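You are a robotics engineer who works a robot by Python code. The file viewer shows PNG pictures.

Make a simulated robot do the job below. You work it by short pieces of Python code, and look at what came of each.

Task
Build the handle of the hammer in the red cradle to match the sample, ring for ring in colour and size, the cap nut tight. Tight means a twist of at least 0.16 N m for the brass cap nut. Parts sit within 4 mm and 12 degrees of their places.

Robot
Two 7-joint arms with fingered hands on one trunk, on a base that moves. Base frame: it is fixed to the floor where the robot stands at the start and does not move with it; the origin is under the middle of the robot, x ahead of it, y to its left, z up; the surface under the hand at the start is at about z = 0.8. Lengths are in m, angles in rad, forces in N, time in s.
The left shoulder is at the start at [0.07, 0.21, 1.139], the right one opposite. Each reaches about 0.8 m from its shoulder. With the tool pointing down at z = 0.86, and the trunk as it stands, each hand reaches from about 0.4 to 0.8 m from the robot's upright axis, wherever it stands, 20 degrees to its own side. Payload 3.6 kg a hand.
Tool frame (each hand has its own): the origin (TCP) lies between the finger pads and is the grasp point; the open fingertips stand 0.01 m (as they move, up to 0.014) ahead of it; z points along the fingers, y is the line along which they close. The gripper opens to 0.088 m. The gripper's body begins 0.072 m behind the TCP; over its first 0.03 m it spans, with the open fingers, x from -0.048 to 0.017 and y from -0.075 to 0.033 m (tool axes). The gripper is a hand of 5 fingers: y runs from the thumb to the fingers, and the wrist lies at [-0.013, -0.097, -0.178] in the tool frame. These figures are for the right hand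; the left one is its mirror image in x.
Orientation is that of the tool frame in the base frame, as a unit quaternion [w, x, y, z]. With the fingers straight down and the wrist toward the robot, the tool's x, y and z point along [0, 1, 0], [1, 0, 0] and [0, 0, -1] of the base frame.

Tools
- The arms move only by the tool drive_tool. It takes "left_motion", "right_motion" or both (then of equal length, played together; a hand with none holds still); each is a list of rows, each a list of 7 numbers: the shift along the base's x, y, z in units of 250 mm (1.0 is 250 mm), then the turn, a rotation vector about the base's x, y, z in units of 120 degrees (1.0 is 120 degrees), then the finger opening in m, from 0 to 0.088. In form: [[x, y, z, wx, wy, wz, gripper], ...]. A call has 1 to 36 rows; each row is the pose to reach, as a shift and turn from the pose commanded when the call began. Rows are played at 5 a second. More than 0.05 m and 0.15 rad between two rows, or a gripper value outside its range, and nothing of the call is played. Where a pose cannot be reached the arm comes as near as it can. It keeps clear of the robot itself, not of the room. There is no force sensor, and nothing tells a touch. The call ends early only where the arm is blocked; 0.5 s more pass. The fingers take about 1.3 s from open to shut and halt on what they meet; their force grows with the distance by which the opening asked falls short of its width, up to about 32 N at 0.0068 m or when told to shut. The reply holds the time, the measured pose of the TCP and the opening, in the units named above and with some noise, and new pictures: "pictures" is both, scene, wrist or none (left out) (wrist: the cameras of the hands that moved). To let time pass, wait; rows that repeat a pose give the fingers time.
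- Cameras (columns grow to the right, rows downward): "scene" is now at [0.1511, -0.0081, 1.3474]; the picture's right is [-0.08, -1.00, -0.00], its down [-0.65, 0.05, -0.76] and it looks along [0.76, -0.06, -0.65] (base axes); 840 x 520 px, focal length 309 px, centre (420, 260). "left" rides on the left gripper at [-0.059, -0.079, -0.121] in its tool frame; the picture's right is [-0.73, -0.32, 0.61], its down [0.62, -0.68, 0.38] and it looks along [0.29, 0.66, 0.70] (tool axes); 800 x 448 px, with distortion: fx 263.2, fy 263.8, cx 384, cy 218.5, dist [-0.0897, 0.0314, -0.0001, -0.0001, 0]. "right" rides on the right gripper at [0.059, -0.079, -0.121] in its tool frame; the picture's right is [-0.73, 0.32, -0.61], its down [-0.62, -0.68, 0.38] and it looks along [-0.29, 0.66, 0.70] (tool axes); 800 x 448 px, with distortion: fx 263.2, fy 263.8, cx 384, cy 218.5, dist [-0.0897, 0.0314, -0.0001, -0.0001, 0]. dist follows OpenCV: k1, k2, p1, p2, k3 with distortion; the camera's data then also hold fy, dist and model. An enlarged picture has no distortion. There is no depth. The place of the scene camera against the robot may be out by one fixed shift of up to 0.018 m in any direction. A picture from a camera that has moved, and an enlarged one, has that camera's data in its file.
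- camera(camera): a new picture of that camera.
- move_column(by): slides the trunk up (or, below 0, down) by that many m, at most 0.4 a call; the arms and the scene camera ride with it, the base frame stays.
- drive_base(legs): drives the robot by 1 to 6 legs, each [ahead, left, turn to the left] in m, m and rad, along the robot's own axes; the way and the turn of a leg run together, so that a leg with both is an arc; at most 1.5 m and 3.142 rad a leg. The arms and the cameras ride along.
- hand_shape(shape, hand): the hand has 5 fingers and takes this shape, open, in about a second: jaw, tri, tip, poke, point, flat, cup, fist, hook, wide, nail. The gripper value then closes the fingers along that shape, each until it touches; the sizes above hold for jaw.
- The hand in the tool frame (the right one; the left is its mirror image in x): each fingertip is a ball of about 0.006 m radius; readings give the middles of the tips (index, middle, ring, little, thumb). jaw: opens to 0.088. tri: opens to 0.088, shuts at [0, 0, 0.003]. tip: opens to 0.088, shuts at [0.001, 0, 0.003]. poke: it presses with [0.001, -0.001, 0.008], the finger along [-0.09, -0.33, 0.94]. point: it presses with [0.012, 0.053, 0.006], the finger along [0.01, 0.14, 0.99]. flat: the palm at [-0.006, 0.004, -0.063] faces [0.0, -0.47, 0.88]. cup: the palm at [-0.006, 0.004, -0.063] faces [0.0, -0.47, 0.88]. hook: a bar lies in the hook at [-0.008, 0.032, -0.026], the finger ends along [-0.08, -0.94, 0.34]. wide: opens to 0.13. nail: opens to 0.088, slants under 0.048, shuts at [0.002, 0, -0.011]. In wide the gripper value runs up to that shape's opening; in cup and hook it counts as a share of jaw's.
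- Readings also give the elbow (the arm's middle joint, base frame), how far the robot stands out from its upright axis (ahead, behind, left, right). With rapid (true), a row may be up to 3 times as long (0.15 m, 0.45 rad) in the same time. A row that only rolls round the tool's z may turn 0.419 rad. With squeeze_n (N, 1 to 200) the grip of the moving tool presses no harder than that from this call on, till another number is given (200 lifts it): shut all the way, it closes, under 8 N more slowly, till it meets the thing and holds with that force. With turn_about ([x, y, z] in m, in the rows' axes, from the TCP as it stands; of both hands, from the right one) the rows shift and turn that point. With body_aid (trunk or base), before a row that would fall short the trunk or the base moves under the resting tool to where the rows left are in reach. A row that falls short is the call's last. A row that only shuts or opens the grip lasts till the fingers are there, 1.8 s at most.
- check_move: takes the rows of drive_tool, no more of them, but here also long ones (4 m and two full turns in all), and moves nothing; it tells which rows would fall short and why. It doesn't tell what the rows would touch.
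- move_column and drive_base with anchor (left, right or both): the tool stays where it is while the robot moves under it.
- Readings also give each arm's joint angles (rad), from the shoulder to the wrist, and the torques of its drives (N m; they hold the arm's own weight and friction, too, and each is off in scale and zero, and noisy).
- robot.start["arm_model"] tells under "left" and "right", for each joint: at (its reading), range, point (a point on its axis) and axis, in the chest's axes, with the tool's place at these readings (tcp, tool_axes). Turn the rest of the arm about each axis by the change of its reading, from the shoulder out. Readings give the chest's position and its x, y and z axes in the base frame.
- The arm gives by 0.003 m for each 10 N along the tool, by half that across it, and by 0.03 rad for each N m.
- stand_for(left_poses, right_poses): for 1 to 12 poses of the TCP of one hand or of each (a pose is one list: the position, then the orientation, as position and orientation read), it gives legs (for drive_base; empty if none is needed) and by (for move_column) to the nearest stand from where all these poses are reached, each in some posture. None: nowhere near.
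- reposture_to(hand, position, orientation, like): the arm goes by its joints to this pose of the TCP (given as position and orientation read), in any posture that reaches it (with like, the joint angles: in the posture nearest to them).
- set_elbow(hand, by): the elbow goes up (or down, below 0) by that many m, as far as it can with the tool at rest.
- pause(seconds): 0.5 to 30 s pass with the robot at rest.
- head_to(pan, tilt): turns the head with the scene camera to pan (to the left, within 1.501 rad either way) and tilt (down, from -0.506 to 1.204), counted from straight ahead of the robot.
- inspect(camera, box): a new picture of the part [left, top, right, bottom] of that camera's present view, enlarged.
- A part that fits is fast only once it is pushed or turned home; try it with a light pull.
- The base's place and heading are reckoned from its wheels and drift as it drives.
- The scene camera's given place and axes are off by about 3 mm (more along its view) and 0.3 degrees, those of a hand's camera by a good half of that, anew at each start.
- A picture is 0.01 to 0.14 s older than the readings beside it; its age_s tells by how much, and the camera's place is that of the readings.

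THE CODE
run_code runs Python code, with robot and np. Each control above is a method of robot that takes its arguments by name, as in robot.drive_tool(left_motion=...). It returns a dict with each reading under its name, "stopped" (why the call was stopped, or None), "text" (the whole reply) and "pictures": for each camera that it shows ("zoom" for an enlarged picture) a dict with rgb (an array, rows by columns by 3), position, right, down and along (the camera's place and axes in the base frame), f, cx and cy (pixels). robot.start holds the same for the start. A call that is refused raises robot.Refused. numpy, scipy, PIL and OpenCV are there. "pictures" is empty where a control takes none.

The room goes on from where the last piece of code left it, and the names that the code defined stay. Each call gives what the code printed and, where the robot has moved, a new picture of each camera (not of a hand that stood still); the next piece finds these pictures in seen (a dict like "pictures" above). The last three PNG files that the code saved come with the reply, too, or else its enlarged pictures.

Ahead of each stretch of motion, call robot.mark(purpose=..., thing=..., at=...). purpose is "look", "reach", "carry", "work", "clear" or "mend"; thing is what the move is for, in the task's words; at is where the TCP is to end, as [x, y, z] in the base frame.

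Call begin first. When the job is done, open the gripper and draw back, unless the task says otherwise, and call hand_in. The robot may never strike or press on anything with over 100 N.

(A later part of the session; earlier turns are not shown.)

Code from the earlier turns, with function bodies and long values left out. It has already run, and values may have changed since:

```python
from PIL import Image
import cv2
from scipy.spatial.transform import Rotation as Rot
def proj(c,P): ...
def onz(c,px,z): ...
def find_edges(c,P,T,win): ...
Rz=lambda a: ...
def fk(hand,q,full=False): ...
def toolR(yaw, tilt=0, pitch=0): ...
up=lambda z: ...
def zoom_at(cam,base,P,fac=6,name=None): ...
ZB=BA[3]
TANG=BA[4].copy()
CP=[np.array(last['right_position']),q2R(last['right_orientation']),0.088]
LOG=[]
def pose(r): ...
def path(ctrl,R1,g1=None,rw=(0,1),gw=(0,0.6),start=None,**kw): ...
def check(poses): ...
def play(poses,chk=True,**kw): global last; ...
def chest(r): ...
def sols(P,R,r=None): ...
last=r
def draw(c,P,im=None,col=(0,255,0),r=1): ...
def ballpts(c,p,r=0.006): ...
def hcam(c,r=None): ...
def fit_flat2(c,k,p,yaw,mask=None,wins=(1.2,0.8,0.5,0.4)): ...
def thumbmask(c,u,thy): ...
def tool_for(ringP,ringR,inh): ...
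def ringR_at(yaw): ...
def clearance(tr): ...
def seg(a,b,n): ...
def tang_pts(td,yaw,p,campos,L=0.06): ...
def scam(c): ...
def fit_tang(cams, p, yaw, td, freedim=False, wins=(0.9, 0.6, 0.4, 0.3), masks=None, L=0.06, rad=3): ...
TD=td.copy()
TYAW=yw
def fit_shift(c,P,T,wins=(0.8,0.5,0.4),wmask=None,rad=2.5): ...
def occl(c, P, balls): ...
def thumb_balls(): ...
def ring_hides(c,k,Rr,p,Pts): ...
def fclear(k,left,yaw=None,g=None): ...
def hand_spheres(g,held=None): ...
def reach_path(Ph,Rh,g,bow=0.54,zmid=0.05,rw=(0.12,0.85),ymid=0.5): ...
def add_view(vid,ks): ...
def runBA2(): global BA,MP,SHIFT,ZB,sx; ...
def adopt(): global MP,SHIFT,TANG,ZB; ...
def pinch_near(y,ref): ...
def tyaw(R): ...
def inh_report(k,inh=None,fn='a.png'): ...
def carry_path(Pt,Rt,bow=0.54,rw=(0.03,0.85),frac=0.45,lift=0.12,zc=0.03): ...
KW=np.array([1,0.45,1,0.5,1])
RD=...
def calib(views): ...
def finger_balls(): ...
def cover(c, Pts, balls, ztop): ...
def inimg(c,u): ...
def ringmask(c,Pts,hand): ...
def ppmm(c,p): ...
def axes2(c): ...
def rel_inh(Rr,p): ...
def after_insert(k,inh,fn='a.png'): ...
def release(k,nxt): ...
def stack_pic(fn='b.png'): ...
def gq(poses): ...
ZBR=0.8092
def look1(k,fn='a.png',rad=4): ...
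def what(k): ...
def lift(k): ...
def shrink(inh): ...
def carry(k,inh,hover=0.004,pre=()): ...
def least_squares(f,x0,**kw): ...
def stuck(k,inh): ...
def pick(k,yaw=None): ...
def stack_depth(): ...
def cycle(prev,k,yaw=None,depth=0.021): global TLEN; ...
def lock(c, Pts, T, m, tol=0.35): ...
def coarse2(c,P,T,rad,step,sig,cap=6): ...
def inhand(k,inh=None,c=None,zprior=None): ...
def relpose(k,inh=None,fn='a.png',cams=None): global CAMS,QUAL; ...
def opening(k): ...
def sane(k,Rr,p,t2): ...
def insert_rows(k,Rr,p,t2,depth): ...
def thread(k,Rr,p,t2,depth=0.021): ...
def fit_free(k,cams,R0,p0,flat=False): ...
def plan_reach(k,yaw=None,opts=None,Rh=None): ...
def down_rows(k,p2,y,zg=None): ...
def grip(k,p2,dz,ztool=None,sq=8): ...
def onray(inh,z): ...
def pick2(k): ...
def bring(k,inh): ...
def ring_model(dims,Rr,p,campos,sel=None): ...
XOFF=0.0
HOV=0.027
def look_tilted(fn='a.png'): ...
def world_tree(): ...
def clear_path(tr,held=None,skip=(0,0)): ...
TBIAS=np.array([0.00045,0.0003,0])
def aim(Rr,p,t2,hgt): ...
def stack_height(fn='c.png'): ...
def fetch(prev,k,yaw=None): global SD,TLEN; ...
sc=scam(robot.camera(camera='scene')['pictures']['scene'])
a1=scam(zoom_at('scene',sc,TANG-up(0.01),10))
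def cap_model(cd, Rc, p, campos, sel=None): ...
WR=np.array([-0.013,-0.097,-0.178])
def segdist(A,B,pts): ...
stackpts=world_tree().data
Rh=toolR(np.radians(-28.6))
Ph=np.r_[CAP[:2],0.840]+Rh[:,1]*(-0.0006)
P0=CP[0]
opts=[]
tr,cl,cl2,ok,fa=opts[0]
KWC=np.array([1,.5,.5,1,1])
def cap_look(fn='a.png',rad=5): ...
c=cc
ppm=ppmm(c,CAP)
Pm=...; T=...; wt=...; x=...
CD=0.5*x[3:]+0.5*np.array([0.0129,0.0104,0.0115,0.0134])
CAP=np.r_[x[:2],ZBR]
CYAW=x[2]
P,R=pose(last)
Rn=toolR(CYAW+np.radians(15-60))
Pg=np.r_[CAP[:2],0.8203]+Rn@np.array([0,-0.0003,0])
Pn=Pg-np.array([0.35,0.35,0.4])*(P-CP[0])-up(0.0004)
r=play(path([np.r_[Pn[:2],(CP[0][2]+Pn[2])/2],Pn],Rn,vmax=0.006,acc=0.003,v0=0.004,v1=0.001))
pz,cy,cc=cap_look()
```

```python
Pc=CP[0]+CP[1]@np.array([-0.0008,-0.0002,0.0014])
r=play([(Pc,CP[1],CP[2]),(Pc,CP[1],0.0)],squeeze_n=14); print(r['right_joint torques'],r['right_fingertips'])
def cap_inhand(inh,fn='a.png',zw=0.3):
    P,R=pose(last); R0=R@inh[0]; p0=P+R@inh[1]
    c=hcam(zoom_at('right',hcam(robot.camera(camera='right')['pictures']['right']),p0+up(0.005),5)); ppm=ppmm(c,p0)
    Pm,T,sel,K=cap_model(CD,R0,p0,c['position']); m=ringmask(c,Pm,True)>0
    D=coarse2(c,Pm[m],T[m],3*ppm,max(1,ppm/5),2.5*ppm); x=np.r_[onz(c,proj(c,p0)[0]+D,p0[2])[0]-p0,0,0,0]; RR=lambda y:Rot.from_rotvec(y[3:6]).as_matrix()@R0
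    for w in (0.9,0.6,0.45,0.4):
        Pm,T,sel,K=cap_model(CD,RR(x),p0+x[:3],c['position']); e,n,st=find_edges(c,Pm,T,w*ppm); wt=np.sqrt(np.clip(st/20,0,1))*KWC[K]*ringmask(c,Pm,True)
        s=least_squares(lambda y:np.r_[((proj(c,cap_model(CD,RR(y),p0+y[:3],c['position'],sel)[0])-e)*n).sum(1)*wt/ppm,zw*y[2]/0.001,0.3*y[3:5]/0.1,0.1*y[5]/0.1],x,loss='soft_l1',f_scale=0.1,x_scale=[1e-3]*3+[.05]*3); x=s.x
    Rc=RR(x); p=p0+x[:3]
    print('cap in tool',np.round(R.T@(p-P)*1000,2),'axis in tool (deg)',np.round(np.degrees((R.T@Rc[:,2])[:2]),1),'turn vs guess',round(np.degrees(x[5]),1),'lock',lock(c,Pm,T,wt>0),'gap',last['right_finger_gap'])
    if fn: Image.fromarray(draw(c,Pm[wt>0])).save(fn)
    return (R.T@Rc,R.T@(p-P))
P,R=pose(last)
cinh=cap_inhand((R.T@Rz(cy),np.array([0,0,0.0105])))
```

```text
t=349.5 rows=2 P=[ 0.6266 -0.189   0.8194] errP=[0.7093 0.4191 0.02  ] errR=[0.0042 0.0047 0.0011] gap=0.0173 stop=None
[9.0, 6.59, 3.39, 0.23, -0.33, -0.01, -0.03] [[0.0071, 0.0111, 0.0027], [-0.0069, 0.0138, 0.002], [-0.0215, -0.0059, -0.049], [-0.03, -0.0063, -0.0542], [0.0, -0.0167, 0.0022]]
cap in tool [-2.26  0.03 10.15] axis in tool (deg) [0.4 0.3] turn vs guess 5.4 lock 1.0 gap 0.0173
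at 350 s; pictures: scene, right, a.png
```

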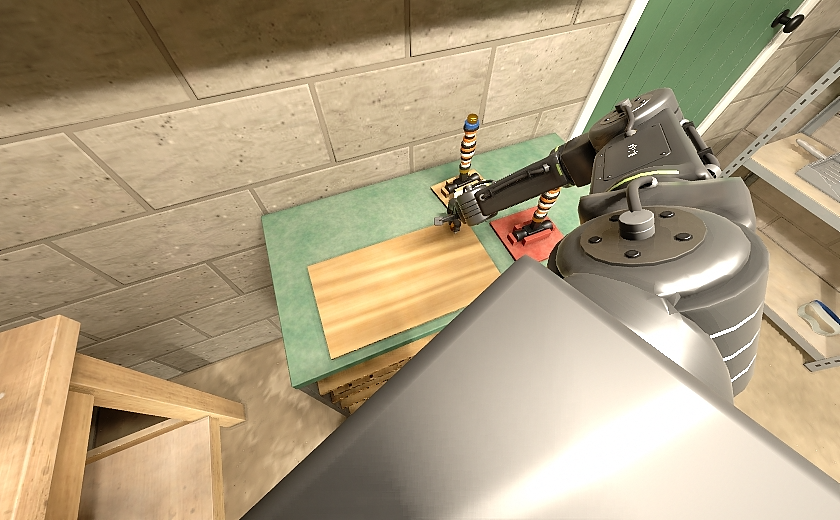

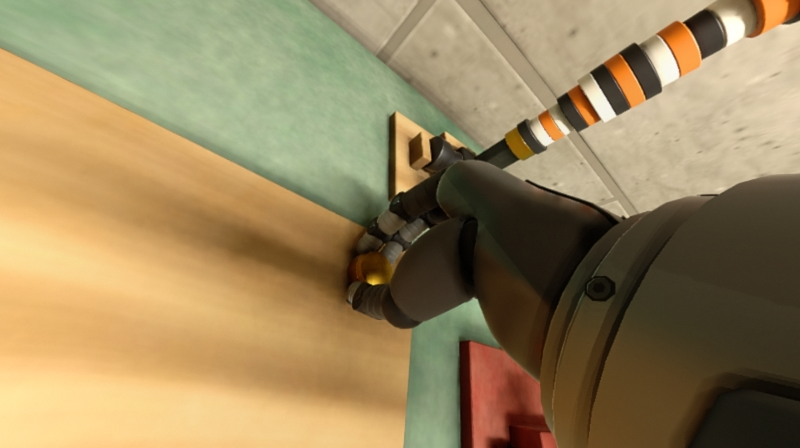

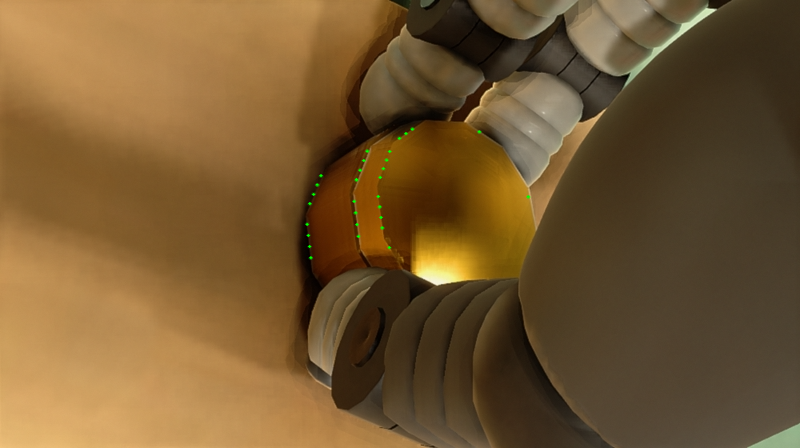

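```python
def capmask(c,Pm,K,hand):
    u=proj(c,Pm); m=inimg(c,u)*1.0
    P,R=pose(last); tips=np.array(last['right_fingertips'])
    fb=cover(c,Pm,finger_balls(),0)
    if hand: return m*thumbmask(c,u,tips[4][1])*np.where(K>=2,np.where(K==4,fb,1),fb)
    return m*cover(c,Pm,thumb_balls(),0)*fb
def cap_inhand(inh,fn='a.png',zw=0.3):
    P,R=pose(last); R0=R@inh[0]; p0=P+R@inh[1]
    c=hcam(zoom_at('right',hcam(robot.camera(camera='right')['pictures']['right']),p0+up(0.005),5)); ppm=ppmm(c,p0)
    Pm,T,sel,K=cap_model(CD,R0,p0,c['position']); m=capmask(c,Pm,K,True)>0
    D=coarse2(c,Pm[m],T[m],3*ppm,max(1,ppm/5),2.5*ppm); x0=np.r_[onz(c,proj(c,p0)[0]+D,p0[2])[0]-p0,0,0,0]; RR=lambda y:R0@Rz(y[5]) if False else Rot.from_rotvec([y[3],y[4],0]).as_matrix()@R0@Rz(y[5])
    out=[]
    for y0 in np.radians([0,10,-10]):
        x=x0.copy(); x[5]=y0
        for w in (0.9,0.6,0.45,0.4):
            Pm,T,sel,K=cap_model(CD,RR(x),p0+x[:3],c['position']); e,n,st=find_edges(c,Pm,T,w*ppm); wt=np.sqrt(np.clip(st/20,0,1))*KWC[K]*capmask(c,Pm,K,True)
            s=least_squares(lambda y:np.r_[((proj(c,cap_model(CD,RR(y),p0+y[:3],c['position'],sel)[0])-e)*n).sum(1)*wt/ppm,zw*y[2]/0.001,0.3*y[3:5]/0.1],x,loss='soft_l1',f_scale=0.1,x_scale=[1e-3]*3+[.05]*3); x=s.x
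        out.append((s.cost/(wt**2).sum(),x,Pm,T,wt))
    _,x,Pm,T,wt=min(out,key=lambda o:o[0]); x[5]=(x[5]+np.pi/12)%(np.pi/6)-np.pi/12
    Rc=RR(x); p=p0+x[:3]
    print('cap in tool',np.round(R.T@(p-P)*1000,2),'axis in tool (deg)',np.round(np.degrees((R.T@Rc[:,2])[:2]),1),'turn vs guess',round(np.degrees(x[5]),1),'lock',lock(c,Pm,T,wt>0),'gap',last['right_finger_gap'])
    if fn: Image.fromarray(draw(c,Pm[wt>0])).save(fn)
    return (R.T@Rc,R.T@(p-P))
cinh=cap_inhand(cinh)
Y0=np.radians(42); Rt=toolR(Y0); Pt=TANG+TBIAS+up(0.012)-Rt@cinh[1]
def turn_rows(C,y0,y1,off,dz=0,g=0.0,step=0.13):
    n=max(1,int(np.ceil(abs(y1-y0)/step))); return [(C+up(dz*w)-toolR(y0+(y1-y0)*w)@off,toolR(y0+(y1-y0)*w),g) for w in np.linspace(0,1,n+1)[1:]]
keep=list(CP); head=[(CP[0]+up(z),CP[1],0.0) for z in (0.0012,0.004,0.010)]; CP[0]=head[-1][0]; P0=CP[0]
cands=[]
for ctrl,rw in (([P0+up(0.16),np.r_[P0[:2],1.12],Pt+np.array([0.04,0.04,0.05]),Pt+up(0.02),Pt],(0.3,0.92)),([P0+up(0.2),np.r_[P0[:2]+[-0.01,0],1.15],Pt+np.array([0.03,0.03,0.05]),Pt+up(0.02),Pt],(0.2,0.9))):
    cands.append(head+path(ctrl,Rt,rw=rw))
CP[:]=keep
for tr in cands:
    fa=1
    for P,R,g in tr:
        o=sols(P,R)
        if o is not None and len(o[0]): fa=min(fa,min(segdist(P+R@WR,e,stackpts) for e in o[2][::4]))
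    print(len(tr),clear_path(tr,None),clear_path(tr,None,skip=(0,3)),'forearm',round(fa,3),check(tr+[(Pt-up(0.02),Rt,0.0)]))
    for y1 in (-100,-130,-150,-165):
        rows=tr+[(Pt-up(0.019),Rt,0.0)]+turn_rows(TANG-up(0.007),Y0,np.radians(y1),cinh[1],step=0.4)
        print(y1,len(rows),check(rows)[1][:250])
```

```text
cap in tool [-2.19 -0.11  9.93] axis in tool (deg) [0.5 0.4] turn vs guess 0.2 lock 1.0 gap 0.0173
21 {'tang': 0.0146, 'sample': 0.0748} {'tang': 0.036, 'sample': 0.0748} forearm 0.148 (True, 'every row is in reach')
-100 29 every row is in reach
-130 30 every row is in reach
-150 31 every row is in reach
-165 32 every row is in reach
20 {'tang': 0.0146, 'sample': 0.0765} {'tang': 0.0445, 'sample': 0.0765} forearm 0.148 (True, 'every row is in reach')
-100 28 every row is in reach
-130 29 every row is in reach
-150 30 every row is in reach
-165 31 every row is in reach
at 350 s; pictures: scene, a.png
```

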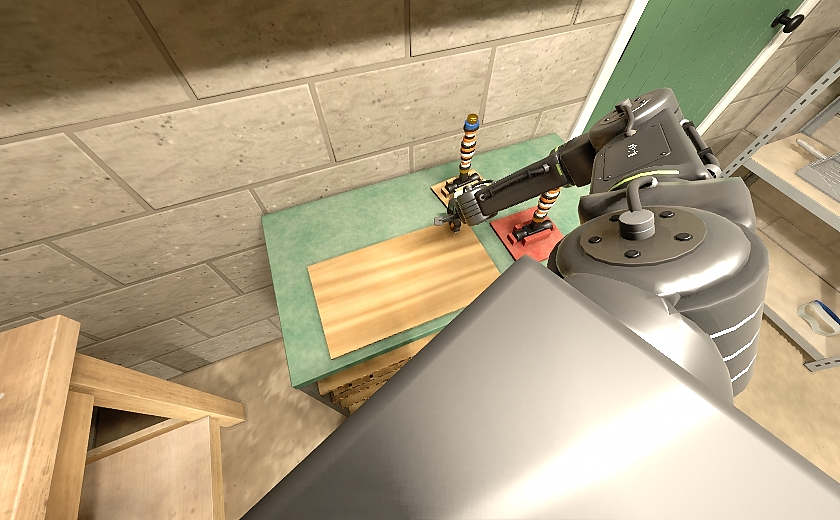

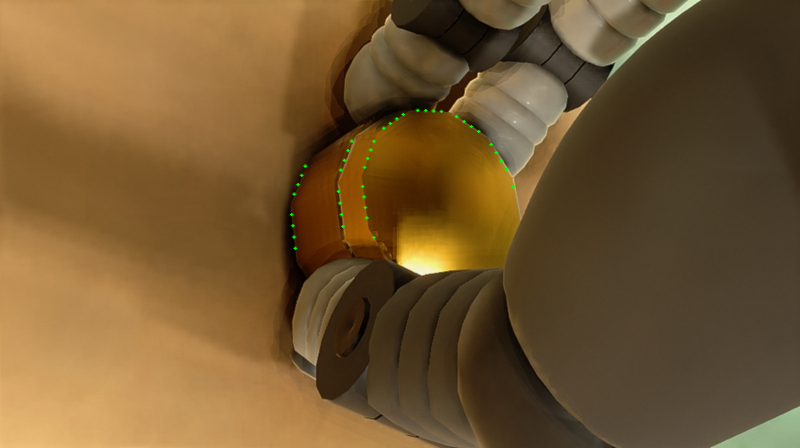

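```python
robot.mark(purpose='carry',thing='brass cap nut',at=[float(x) for x in Pt])
r=play(cands[1],chk=False); print(r['right_joint angles'],r['right_joint torques'],r['right_fingertips'])
assert r['right_finger_gap']>0.012
cinh=cap_inhand(cinh)
P,R=pose(last); pc=P+R@cinh[1]
cH=hcam(zoom_at('right',hcam(robot.camera(camera='right')['pictures']['right']),TANG,4.5)); cS=scam(zoom_at('scene',scam(robot.camera(camera='scene')['pictures']['scene']),TANG+up(0.004),10))
BLOFF=Rz(TYAW)@np.array([0.00048,0.00024,-0.0089])
ims=[]
for c in (cH,cS):
    Pm=cap_model(CD,R@cinh[0],pc,c['position'])[0]; Pb=ring_model(RD['BL'],Rz(TYAW),TANG+BLOFF,c['position'])[0]
    ims.append(draw(c,Pb,draw(c,Pm,r=0.7),col=(255,0,255),r=0.7))
Image.fromarray(np.hstack([ims[0][:,100:700],ims[1][36:484,200:640]])).save('b.png')
```

```text
t=354.1 rows=20 P=[ 0.4834 -0.3352  1.0563] errP=[-1.3919  1.4437 -0.9353] errR=[0.0008 0.0018 0.0017] gap=0.0163 stop=None
[1.571, 1.97, -1.775, 1.403, 2.255, -1.187, -1.393] [0.13, 0.23, 4.89, 0.1, 0.5, 0.32, 0.0] [[0.0071, 0.0111, 0.0027], [-0.0069, 0.0138, 0.002], [-0.0214, -0.0047, -0.0552], [-0.0314, -0.0046, -0.0587], [0.0, -0.0167, 0.0022]]
cap in tool [-2.48 -0.88  9.17] axis in tool (deg) [1.2 1.1] turn vs guess -0.2 lock 0.9 gap 0.0163
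at 354 s; pictures: scene, right, a.png, b.png
```

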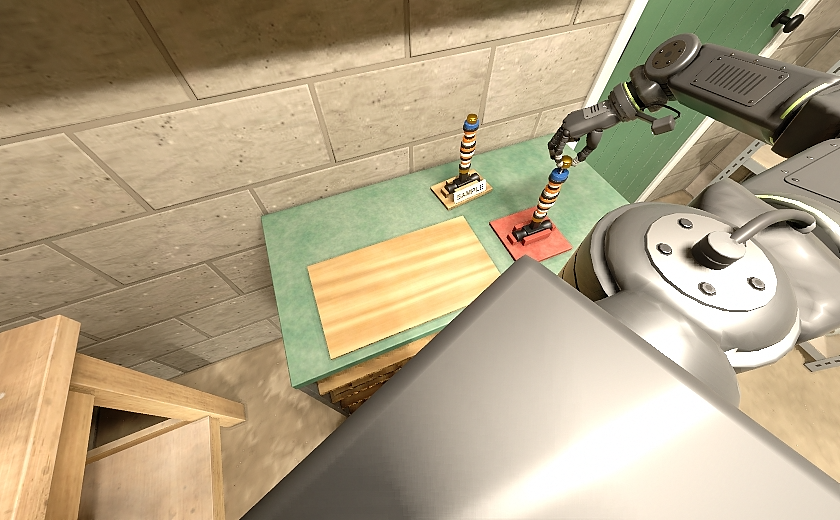

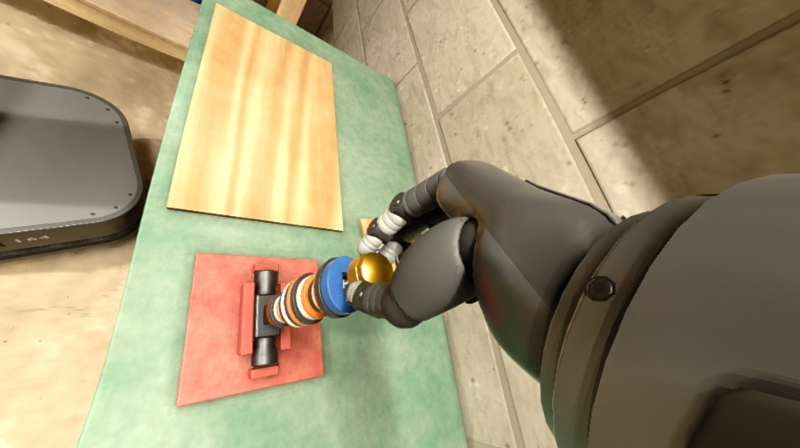

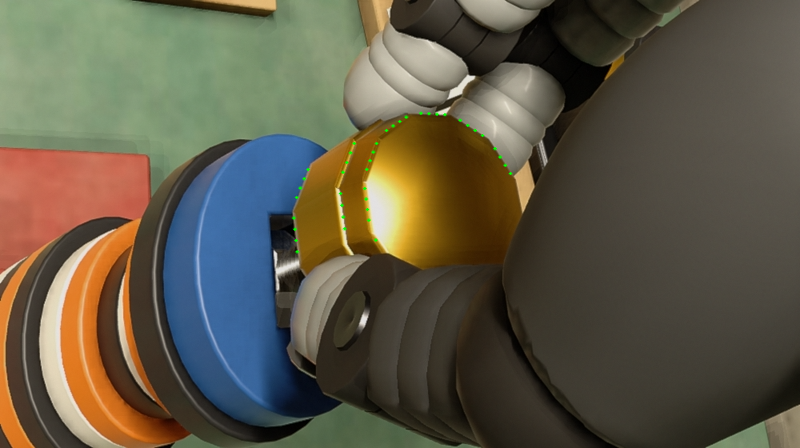

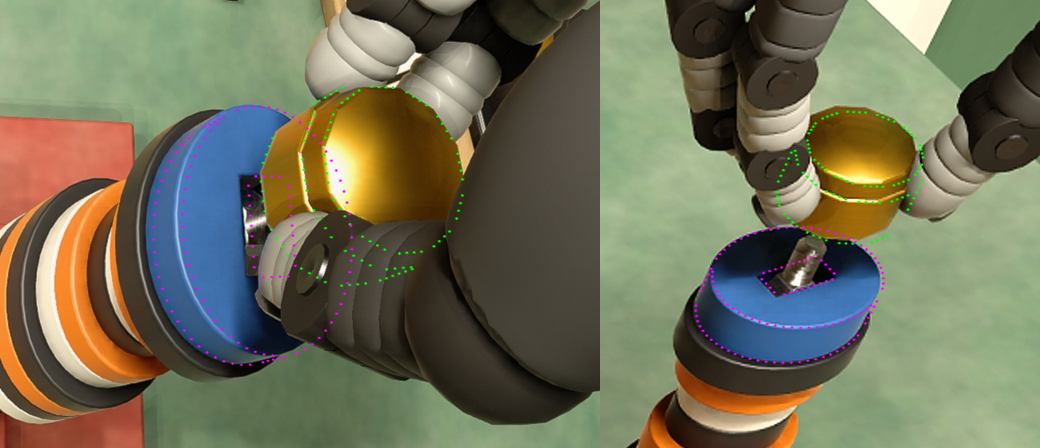

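```python
def hull_mask(c,Pts,Rc,pc,pad=3):
    a=np.arange(12)*np.pi/6; V_=np.vstack([np.c_[r_*np.cos(a),r_*np.sin(a),np.full(12,z)] for r_,z in ((CD[0],0),(CD[0],CD[1]),(CD[2],CD[3]))])@Rc.T+pc
    h=cv2.convexHull(proj(c,V_).astype(np.float32))
    return np.array([cv2.pointPolygonTest(h,(float(x),float(y)),True)<-pad for x,y in proj(c,Pts)])*1.0
def fing_long():
    P,R=pose(last); t=np.array(last['right_fingertips']); out=[]
    for j in (0,1): out+=[(P+R@(t[j]+np.array([0,0.003,-0.005])*i),0.0078+0.0002*i) for i in range(7)]
    return out
BYAW=TYAW
def cap_rel(cinh,fn='b.png',stud=True,cams=None,zp=None):
    global CAMS
    P,R=pose(last); R0=R@cinh[0]; p0=P+R@cinh[1]; thy=last['right_fingertips'][4][1]; zp=cinh[1][2] if zp is None else zp
    cH,cS=cams or (hcam(zoom_at('right',hcam(robot.camera(camera='right')['pictures']['right']),(TANG+p0)/2-up(0.002),4.5)),scam(zoom_at('scene',scam(robot.camera(camera='scene')['pictures']['scene']),TANG+up(0.002),10))); CAMS=(cH,cS)
    RR=lambda y:Rot.from_rotvec([y[3],y[4],0]).as_matrix()@R0@Rz(y[5]); sh=lambda y,c:axes2(cS)@y[9:11] if c is cS else np.zeros(3)
    def occl(c,Pts): 
        u=proj(c,Pts); return inimg(c,u)*cover(c,Pts,fing_long(),0)*(thumbmask(c,u,thy) if c is cH else cover(c,Pts,thumb_balls(),0))
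    def cmask(c,Pts,K): return capmask(c,Pts,K,True) if c is cH else occl(c,Pts)
    def studpts(c,t):
        Pt_,Tt=tang_pts(TD,TYAW,t,c['position'],0.0178); m=Pt_[:,2]>t[2]-0.0075; return Pt_[m],Tt[m]
    off={}
    for c in (cH,cS):
        ppm=ppmm(c,TANG); Pb,T,sel,kind=ring_model(RD['BL'],Rz(BYAW),TANG+BLOFF,c['position']); m=occl(c,Pb)*hull_mask(c,Pb,R0,p0)*(kind!=3)>0
        off[id(c)]=coarse2(c,Pb[m],T[m],4*ppm,max(1,ppm/5),3*ppm)/ppm/1000
    Pm,T,sel,K=cap_model(CD,R0,p0,cS['position']); m=cmask(cS,Pm,K)>0; pS=ppmm(cS,p0); oC=coarse2(cS,Pm[m],T[m],4*pS,1,3*pS)/pS/1000
    dT=axes2(cH)@off[id(cH)]; x=np.r_[0,0,0,0,0,0,dT,off[id(cS)]-axes2(cS).T@dT,0]; extra=axes2(cS)@(oC-x[9:11])
    for it,w in enumerate((0.9,0.9,0.7,0.5,0.45)):
        E=[]
        for c in (cH,cS):
            ex=extra if (c is cS and it==0) else 0; ppm=ppmm(c,p0); pc=p0+x[:3]+sh(x,c)+ex; t=TANG+x[6:9]+sh(x,c)
            Pm,T,sel,K=cap_model(CD,RR(x),pc,c['position']); e,n,st=find_edges(c,Pm,T,max(2,w*ppm)); wt=np.sqrt(np.clip(st/20,0,1))*KWC[K]*cmask(c,Pm-(pc-p0),K)
            Pb,Tb,selb,kb=ring_model(RD['BL'],Rz(BYAW+x[11]),t+BLOFF,c['position']); e2,n2,st2=find_edges(c,Pb,Tb,max(2,w*ppm)); wt2=np.sqrt(np.clip(st2/20,0,1))*KW[kb]*occl(c,Pb-(pc-p0))*hull_mask(c,Pb,RR(x),pc)*0.7
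            Ps,Ts=studpts(c,t); e3,n3,st3=find_edges(c,Ps,Ts,max(2,0.5*ppm)); wt3=np.sqrt(np.clip(st3/20,0,1))*occl(c,Ps-(pc-p0))*hull_mask(c,Ps,RR(x),pc,1)*(1.0 if stud else 0)
            E.append(dict(c=c,ppm=ppm,sel=sel,selb=selb,a=(e,n,wt,Pm,T),b=(e2,n2,wt2,Pb,Tb),s=(e3,n3,wt3,Ps,Ts)))
        def res(y):
            o=[]
            for d in E:
                c=d['c']; t=TANG+y[6:9]+sh(y,c)
                for key,Q in (('a',cap_model(CD,RR(y),p0+y[:3]+sh(y,c),c['position'],d['sel'])[0]),('b',ring_model(RD['BL'],Rz(BYAW+y[11]),t+BLOFF,c['position'],d['selb'])[0]),('s',studpts(c,t)[0])):
                    e,n,wt=d[key][:3]; o.append(((proj(c,Q)-e)*n).sum(1)*wt/d['ppm'])
            return np.r_[np.concatenate(o),0.3*((p0+y[:3]-P)@R[:,2]-zp)/0.001,0.3*y[3:5]/0.1,0.1*y[5]/0.1,0.3*y[6:9]/0.0015,0.3*y[9:11]/0.002,0.3*y[11]/0.05]
        x=least_squares(res,x,loss='linear' if it==0 else 'soft_l1',f_scale=0.1,x_scale=[1e-3]*3+[.05]*3+[1e-3]*5+[.05]).x
    Rc=RR(x); pc=p0+x[:3]; t2=TANG+x[6:9]
    q=[lock(d['c'],d[k_][3],d[k_][4],d[k_][2]>0) for d in E for k_ in 'abs']
    print('cap underside - stud top (x,y,z)',np.round((pc-t2)*1000,2),'tilt deg',np.round(np.degrees(Rc[:2,2]),1),'in tool',np.round(R.T@(pc-P)*1000,2),'turn in hand',round(np.degrees(x[5]),1),'lock',q,'tang-map',np.round(x[6:9]*1000,1),'scene shift',np.round(x[9:11]*1000,1),'blue yaw',round(np.degrees(BYAW+x[11]),1))
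    if fn:
        ims=[draw(d['c'],np.vstack([d[k_][3][d[k_][2]>0] for k_ in 'abs']),r=1 if d['c'] is cH else 0.5) for d in E]
        Image.fromarray(np.hstack([ims[0][:,100:700],cv2.resize(ims[1][110:410,270:570],(448,448),interpolation=cv2.INTER_CUBIC)])).save(fn)
    return Rc,pc,t2
Rc,pc,t2=cap_rel(cinh,zp=0.0098)
Rc,pc,t2=cap_rel(cinh,zp=0.0098)
```

```text
cap underside - stud top (x,y,z) [ 0.34  0.31 11.59] tilt deg [-0.7  2.6] in tool [-3.02 -0.53  9.64] turn in hand 1.1 lock [0.9, 0.97, 0, 0.92, 0.91, 0.84] tang-map [-1.1  0.5 -0.2] scene shift [-0.8 -1. ] blue yaw 76.5
cap underside - stud top (x,y,z) [ 0.35  0.3  11.6 ] tilt deg [-0.7  2.6] in tool [-3.02 -0.53  9.65] turn in hand 1.1 lock [0.9, 0.97, 0, 0.94, 0.9, 0.84] tang-map [-1.1  0.6 -0.3] scene shift [-0.8 -1. ] blue yaw 76.5
at 354 s; pictures: b.png
```

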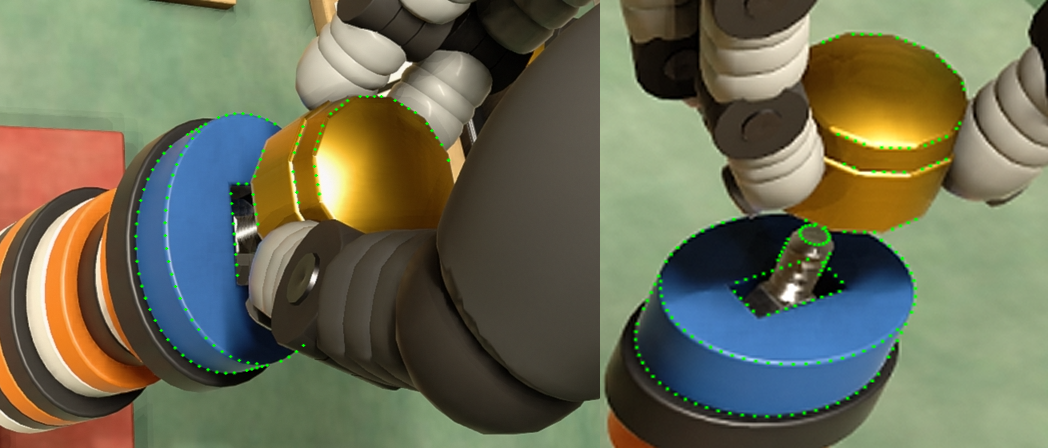

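```python
robot.mark(purpose='carry',thing='brass cap nut onto the stud',at=[float(x) for x in CP[0]-up(0.014)])
P0=CP[0].copy(); dxy=np.array([-0.0003,-0.0005,0])
rows=[(P0+dxy-up(z),CP[1],0.0) for z in (0.003,0.0065,0.009,0.011,0.0126,0.014)]
r=play(rows); print(r['right_joint angles'],r['right_joint torques'],r['right_fingertips'])
Rc,pc,t2=cap_rel(cinh,zp=0.0098,stud=False)
```

```text
t=355.4 rows=6 P=[ 0.4852 -0.3362  1.0454] errP=[0.7081 0.9437 2.1647] errR=[-0.001   0.0026  0.0017] gap=0.0161 stop=None
[1.576, 1.957, -1.819, 1.382, 2.272, -1.161, -1.421] [0.54, -0.42, 3.7, -0.34, 0.33, 0.24, -0.07] [[0.0071, 0.0111, 0.0027], [-0.0069, 0.0138, 0.002], [-0.0214, -0.0047, -0.0552], [-0.0314, -0.0046, -0.0587], [0.0, -0.0167, 0.0022]]
cap underside - stud top (x,y,z) [ 0.39 -0.94  0.71] tilt deg [-0.1  1.8] in tool [-2.53 -1.1   8.61] turn in hand 0.9 lock [0.9, 0.89, 0, 0.98, 0.92, 0] tang-map [-0.1  0.8  0.8] scene shift [-0.5  0.2] blue yaw 76.8
at 355 s; pictures: scene, right, b.png
```

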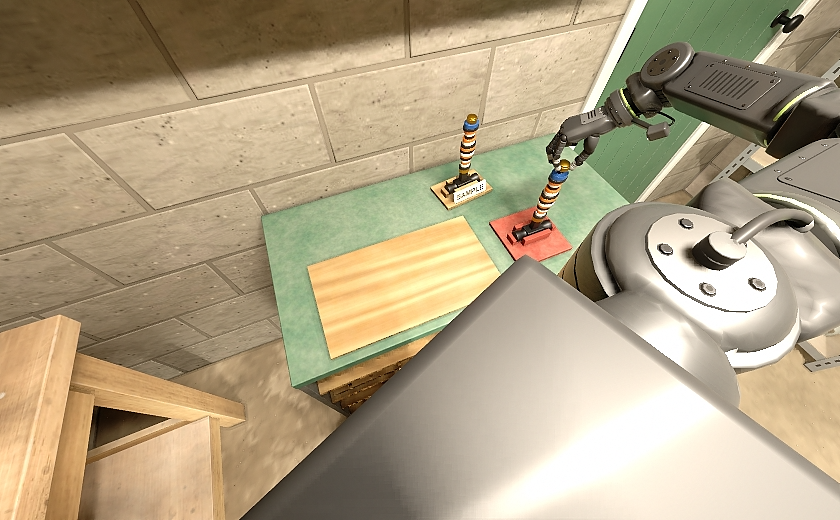

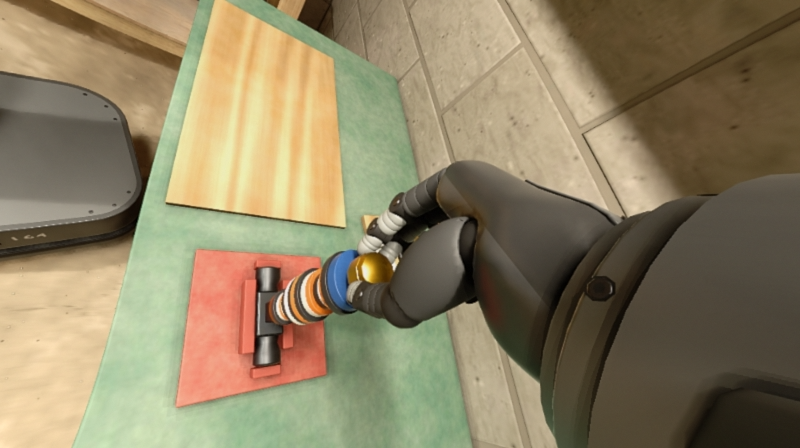

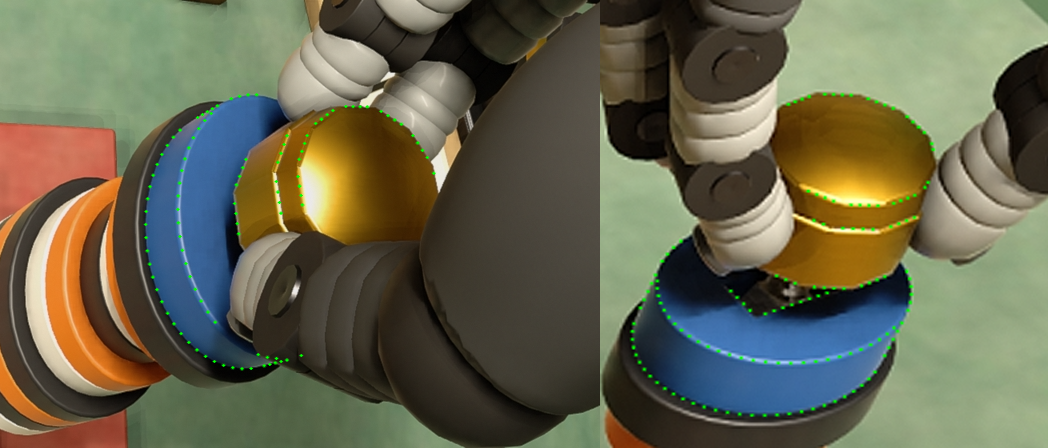

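```python
def jac(r):
    cp,cR=chest(r); P,A,pts,axs=fk('right',r['right_joint angles'],True)
    return np.vstack([cR@np.cross(axs,P-pts).T,cR@axs.T])
J=jac(last); print(np.round(J,3))
d=np.array(LOG[-1]['right_joint torques'])-np.array(LOG[-2]['right_joint torques']); print(d)
w=1/np.array([1,1,.7,.7,.15,.15,.05]); print('force on hand',np.linalg.lstsq(-J[:3].T*w[:,None],d*w,rcond=None)[0])
print('10 N up would give',np.round(-J[2]*10,2))
c2inh=cap_inhand(cinh)
# how did errP change in earlier free descents?
for a,b in zip(LOG[-40:-1],LOG[-39:]):
    pa,pb=np.array(a['right_position']),np.array(b['right_position'])
    if pa[2]>1.03 and pb[2]<pa[2]-0.008 and pb[2]>0.95: print(np.round((pb-pa)*1000,1),np.round(np.array(b['right_joint torques'])-a['right_joint torques'],2))
for i in range(3):
    r=robot.camera(camera='right'); print([k_ for k_ in r if 'torq' in k_], r.get('right_joint torques'), r.get('right_position'))
```

```text
[[ 0.252 -0.384  0.243  0.095  0.096  0.158 -0.012]
 [ 0.027 -0.244 -0.07   0.35   0.139 -0.125  0.029]
 [ 0.203 -0.003  0.341  0.002  0.092  0.004  0.008]
 [ 0.108  0.006 -0.274  0.23   0.866 -0.488  0.447]
 [-0.994  0.001 -0.962 -0.068 -0.441 -0.64   0.402]
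 [-0.    -1.    -0.003  0.971 -0.236 -0.594 -0.8  ]]
[ 0.41 -0.65 -1.19 -0.44 -0.17 -0.08 -0.07]
force on hand [-0.2659 -0.1658  2.8397]
10 N up would give [-2.03  0.03 -3.41 -0.02 -0.92 -0.04 -0.08]
cap in tool [-2.37 -1.16  8.54] axis in tool (deg) [0.5 1. ] turn vs guess 1.5 lock 0.98 gap 0.0161
[  0.1   1.6 -34.3] [ 0.03 -0.15 -0.31  0.12  0.01  0.04  0.01]
[ -2.   -1.4 -33.3] [-0.12 -0.11 -0.89 -0.69 -0.08 -0.18 -0.04]
[  4.    1.  -35.9] [ 1.21  1.33 -0.38  0.3  -0.01  0.11  0.02]
[ -2.4  -1.  -36.6] [-1.5  -0.43 -0.71 -1.15 -0.22  0.14 -0.03]
[ -1.7   2.4 -32. ] [-0.88  0.88 -1.09  0.43 -0.08 -0.03  0.04]
[  1.7  -2.8 -30.4] [ 1.39 -1.   -0.25  0.32  0.21  0.19 -0.03]
[  1.8  -1.  -10.9] [ 0.41 -0.65 -1.19 -0.44 -0.17 -0.08 -0.07]
[] None None
[] None None
[] None None
at 355 s; pictures: a.png
```

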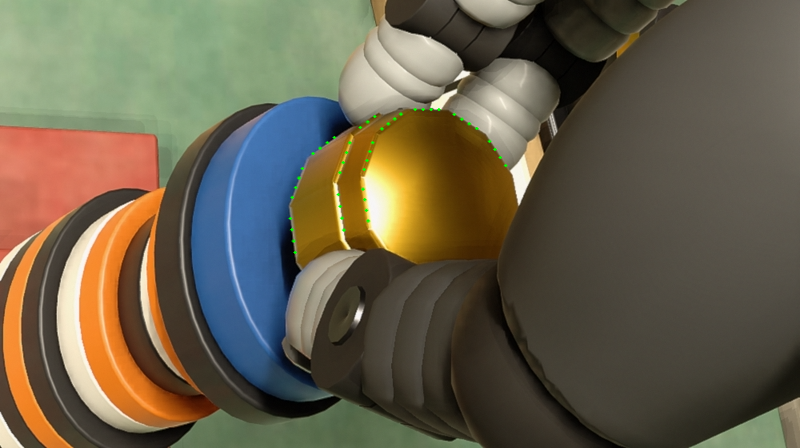

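```python
P0=CP[0].copy(); dxy=np.array([-0.0004,0.0008,0]); cH_prev=(CAMS[0],pose(last))
rows=[(P0+dxy-up(z),CP[1],0.0) for z in (0.0005,0.0018,0.003)]
r=play(rows); print(r['right_joint angles'],r['right_joint torques'],r['right_fingertips'])
Rc,pc,t2=cap_rel(cinh,zp=0.0095,stud=False)
```

```text
t=356.3 rows=3 P=[ 0.4837 -0.3364  1.0437] errP=[-0.3919 -0.0563  3.4647] errR=[-0.0026 -0.001  -0.0028] gap=0.0163 stop=None
[1.578, 1.957, -1.826, 1.386, 2.276, -1.152, -1.424] [-1.1, 0.06, 1.8, 0.67, -0.17, 0.07, -0.09] [[0.0069, 0.01, 0.0029], [-0.0067, 0.0126, 0.0021], [-0.0207, -0.0038, -0.0557], [-0.0314, -0.0046, -0.0587], [0.0004, -0.0164, 0.002]]
cap underside - stud top (x,y,z) [ 0.32 -0.71  0.9 ] tilt deg [-0.9  4. ] in tool [-3.27 -1.58  7.21] turn in hand 1.5 lock [0.9, 0.83, 0, 0.94, 0.9, 0] tang-map [-1.3 -0.6  0.3] scene shift [-2.  -0.3] blue yaw 77.1
at 356 s; pictures: scene, b.png
```

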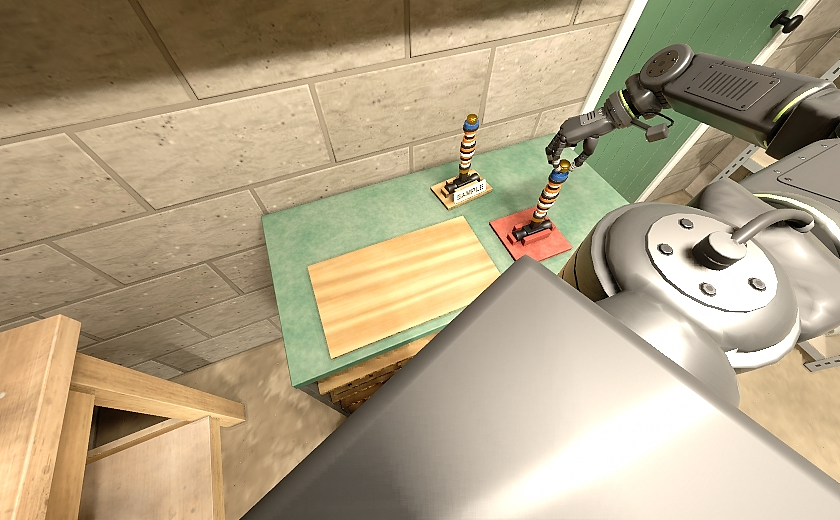

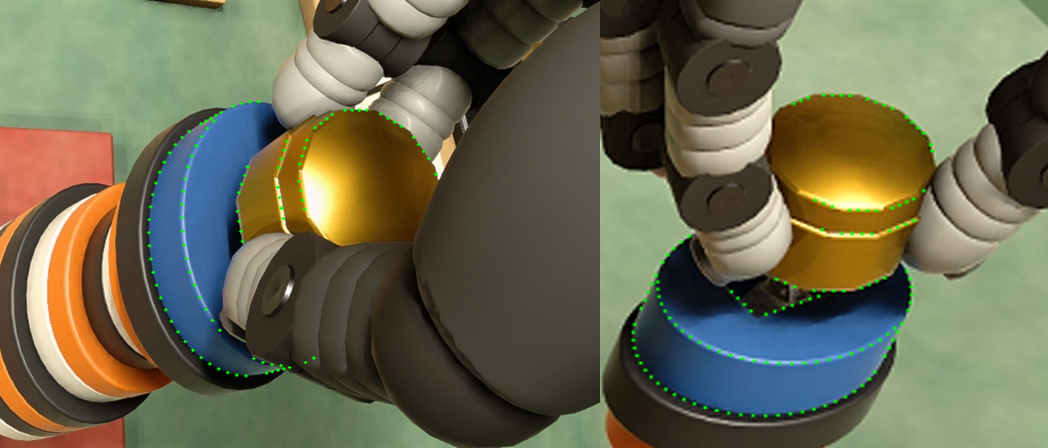

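```python
def screw_rows(C,R0,off,ang,dz=0.0,g=0.0,step=0.13,ease=True,dC=np.zeros(3)):
    n=max(1,int(np.ceil(abs(ang)/step))); w=np.ones(n+2) if ease else np.ones(n)
    if ease: w[0]=0.35; w[1]=0.75; w[-1]=0.35; w[-2]=0.75
    w=np.cumsum(w)/w.sum()
    return [(C+(up(dz)+dC)*a-Rz(ang*a)@R0@off,Rz(ang*a)@R0,g) for a in w]
OFF=np.array([-0.0026,-0.0012,0.008])
C=CP[0]+CP[1]@OFF+np.array([-0.0002,0.0004,0.0015])
tilt=np.array([-0.4,1.4,0])*np.pi/180
R1=Rot.from_rotvec(np.cross(tilt,[0,0,1])).as_matrix()@CP[1]
print('axis after',np.degrees(Rot.from_rotvec(np.cross(tilt,[0,0,1])).as_matrix()@(tilt+[0,0,1]))[:2])
rows=[(C-R1@OFF,R1,0.0)]+screw_rows(C,R1,OFF,np.radians(-60),dz=-0.0003)
robot.mark(purpose='work',thing='brass cap nut',at=[float(x) for x in rows[-1][0]])
P,R=pose(last); cinh=(R.T@Rc,R.T@(pc-P))
r=play(rows); print(r['right_joint angles'],r['right_joint torques'],r['right_fingertips'])
Rc,pc,t2=cap_rel(cinh,zp=0.008,stud=False)
```

```text
axis after [ 0.0001 -0.0003]
t=359.3 rows=12 P=[ 0.4882 -0.3358  1.0422] errP=[1.6575 0.9236 0.6946] errR=[-0.0002 -0.0038  0.0015] gap=0.0108 stop=None
[1.033, 2.129, -1.621, 1.861, 1.588, -0.347, 0.216] [-1.08, 8.86, 4.68, -2.36, -0.17, 0.7, -0.05] [[0.0075, 0.0061, 0.0023], [-0.0085, 0.0126, 0.004], [-0.0216, -0.0043, -0.0546], [-0.0296, -0.0057, -0.058], [-0.0009, -0.0144, 0.0025]]
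cap underside - stud top (x,y,z) [-0.12  0.61 -3.51] tilt deg [ 0.7 -0.3] in tool [-4.72 -1.1   7.95] turn in hand 2.1 lock [0.97, 0.71, 0, 0.97, 0.89, 0] tang-map [ 0.3 -1.8  2.3] scene shift [-0.7  1.6] blue yaw 76.5
at 359 s; pictures: scene, right, b.png
```

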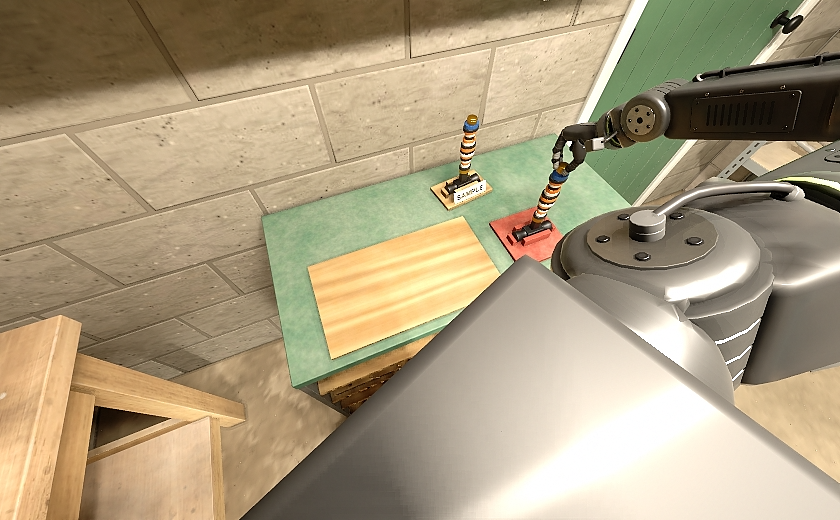

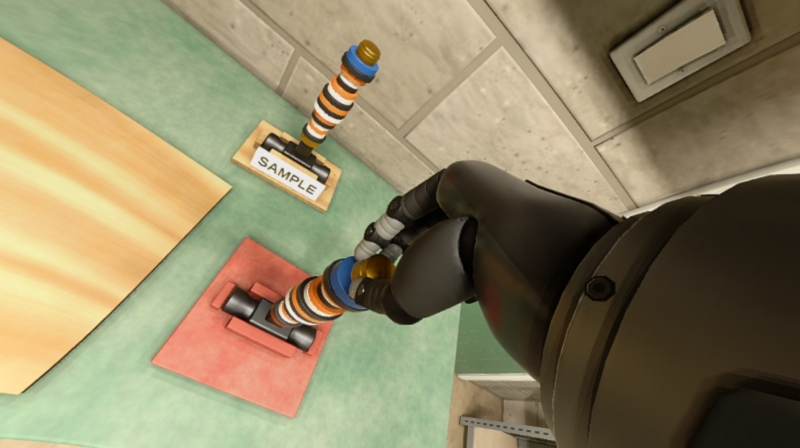

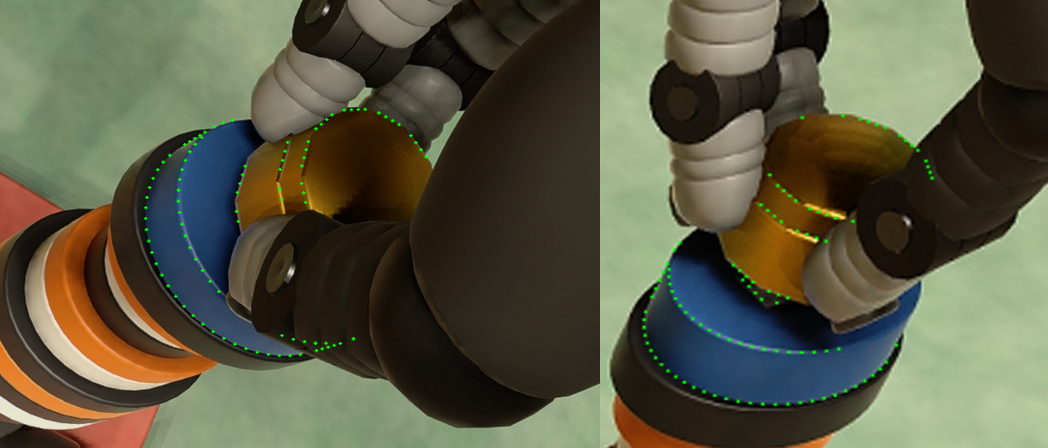

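```python
def blue_in_scene(c):
    Pb,T,sel,kind=ring_model(RD['BL'],Rz(BYAW+0.015),TANG+BLOFF,c['position']); m=((kind==2)|(kind==4))*1.0
    u=proj(c,Pb); m=m*(u[:,0]<np.percentile(u[:,0],70))
    d,e=fit_shift(c,Pb,T,wmask=m,rad=4); return np.round(axes2(c).T@d*1000,2),round(e,3)
print('after release',blue_in_scene(a1),'hover',blue_in_scene(cS),'now',blue_in_scene(CAMS[1]))
print(a1['position'],cS['position'],CAMS[1]['position'])
s0=scam(robot.camera(camera='scene')['pictures']['scene'])
z=scam(zoom_at('scene',s0,TANG-up(0.11),4.5,'a.png'))
hc=hcam(robot.camera(camera='right')['pictures']['right']); z2=hcam(zoom_at('right',hc,TANG-up(0.17),5,'b.png'))
# whole-picture comparison of the scene view with the one taken after the blue ring was released
A=cv2.cvtColor(sc['rgb'],cv2.COLOR_RGB2GRAY).astype(np.float32); B=cv2.cvtColor(s0['rgb'],cv2.COLOR_RGB2GRAY).astype(np.float32)
def shift(A,B,box):
    x0,y0,x1,y1=box; W=np.eye(2,3,dtype=np.float32)
    cc,W=cv2.findTransformECC(A[y0:y1,x0:x1],B[y0:y1,x0:x1],W,cv2.MOTION_TRANSLATION,(3,100,1e-6),None,3); return np.round(W[:,2],2),round(cc,3)
for nm,box in (('sample label',(440,170,495,205)),('sample top',(455,112,490,150)),('head',(505,220,555,245)),('handle mid',(532,196,560,220)),('handle top',(538,183,560,200)),('plate corner',(486,212,510,235))): print(nm,shift(A,B,box))
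```

```text
after release (array([-0.42, -0.14]), np.float64(0.1)) hover (array([-0.94,  0.95]), np.float64(0.086)) now (array([ 1.14, -1.16]), np.float64(0.093))
[0.2576 0.2045 1.4726] [0.258  0.2042 1.4728] [0.2581 0.2049 1.4747]
sample label (array([-0.01,  0.57], dtype=float32), 0.991)
sample top (array([0.16, 0.67], dtype=float32), 0.977)
head (array([-0.08,  0.47], dtype=float32), 0.945)
handle mid (array([0.17, 0.31], dtype=float32), 0.949)
handle top (array([0.23, 0.19], dtype=float32), 0.952)
plate corner (array([-0.11,  0.43], dtype=float32), 0.822)
at 359 s; pictures: a.png.png, b.png.png
```

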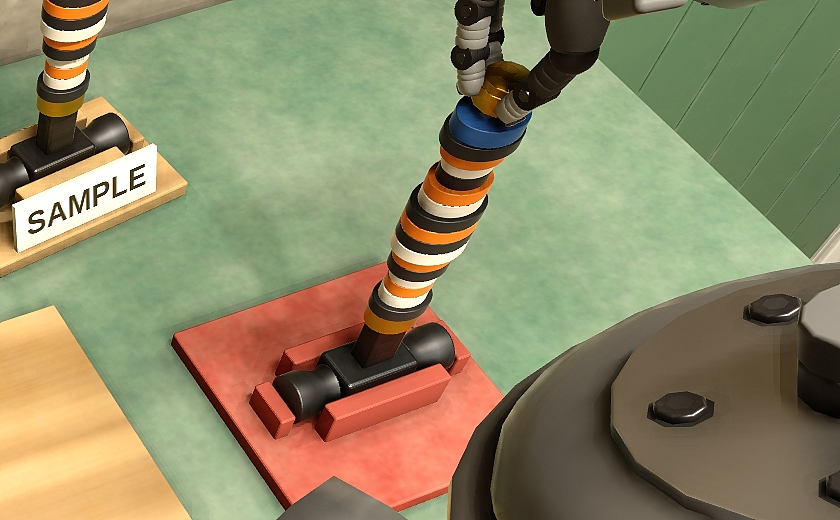

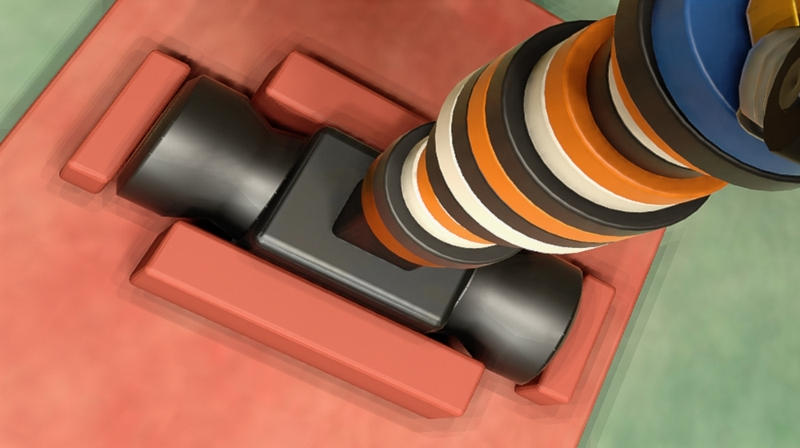

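```python
robot.mark(purpose='work',thing='brass cap nut (let go to regrip)',at=[float(x) for x in CP[0]])
Rc_w,pc_w=Rc,pc
r=play([(CP[0],CP[1],0.042)]); print(r['right_joint torques'],r['right_fingertips'])
P,R=pose(last); g_=(R.T@Rz(np.arctan2(Rc[1,0],Rc[0,0])),R.T@(TANG+up(-0.004)-P))
Rc,pc,t2=cap_rel(g_,stud=False)
print(np.degrees(np.arctan2(Rc[1,0],Rc[0,0])),blue_in_scene(CAMS[1]))
```

```text
t=360.8 rows=1 P=[ 0.4878 -0.3363  1.0424] errP=[1.2575 0.4236 0.8946] errR=[-0.0014 -0.0022  0.0003] gap=0.0435 stop=None
[-0.72, 7.21, 4.46, -1.14, 0.01, 0.74, -0.03] [[0.0068, 0.0266, 0.0025], [-0.0085, 0.0271, 0.0032], [-0.0216, -0.0059, -0.047], [-0.0291, -0.0069, -0.0526], [-0.0001, -0.0279, 0.0019]]
cap underside - stud top (x,y,z) [-0.16  0.85 -3.3 ] tilt deg [ 0.1 -0.2] in tool [-2.48 -1.49  8.63] turn in hand -0.7 lock [0.96, 0.85, 0, 0.91, 0.82, 0] tang-map [ 0.2 -0.3  1.7] scene shift [-0.8  1.6] blue yaw 75.9
35.58786768207234 (array([-0.17, -0.01]), np.float64(0.027))
at 361 s; pictures: scene, right, b.png
```

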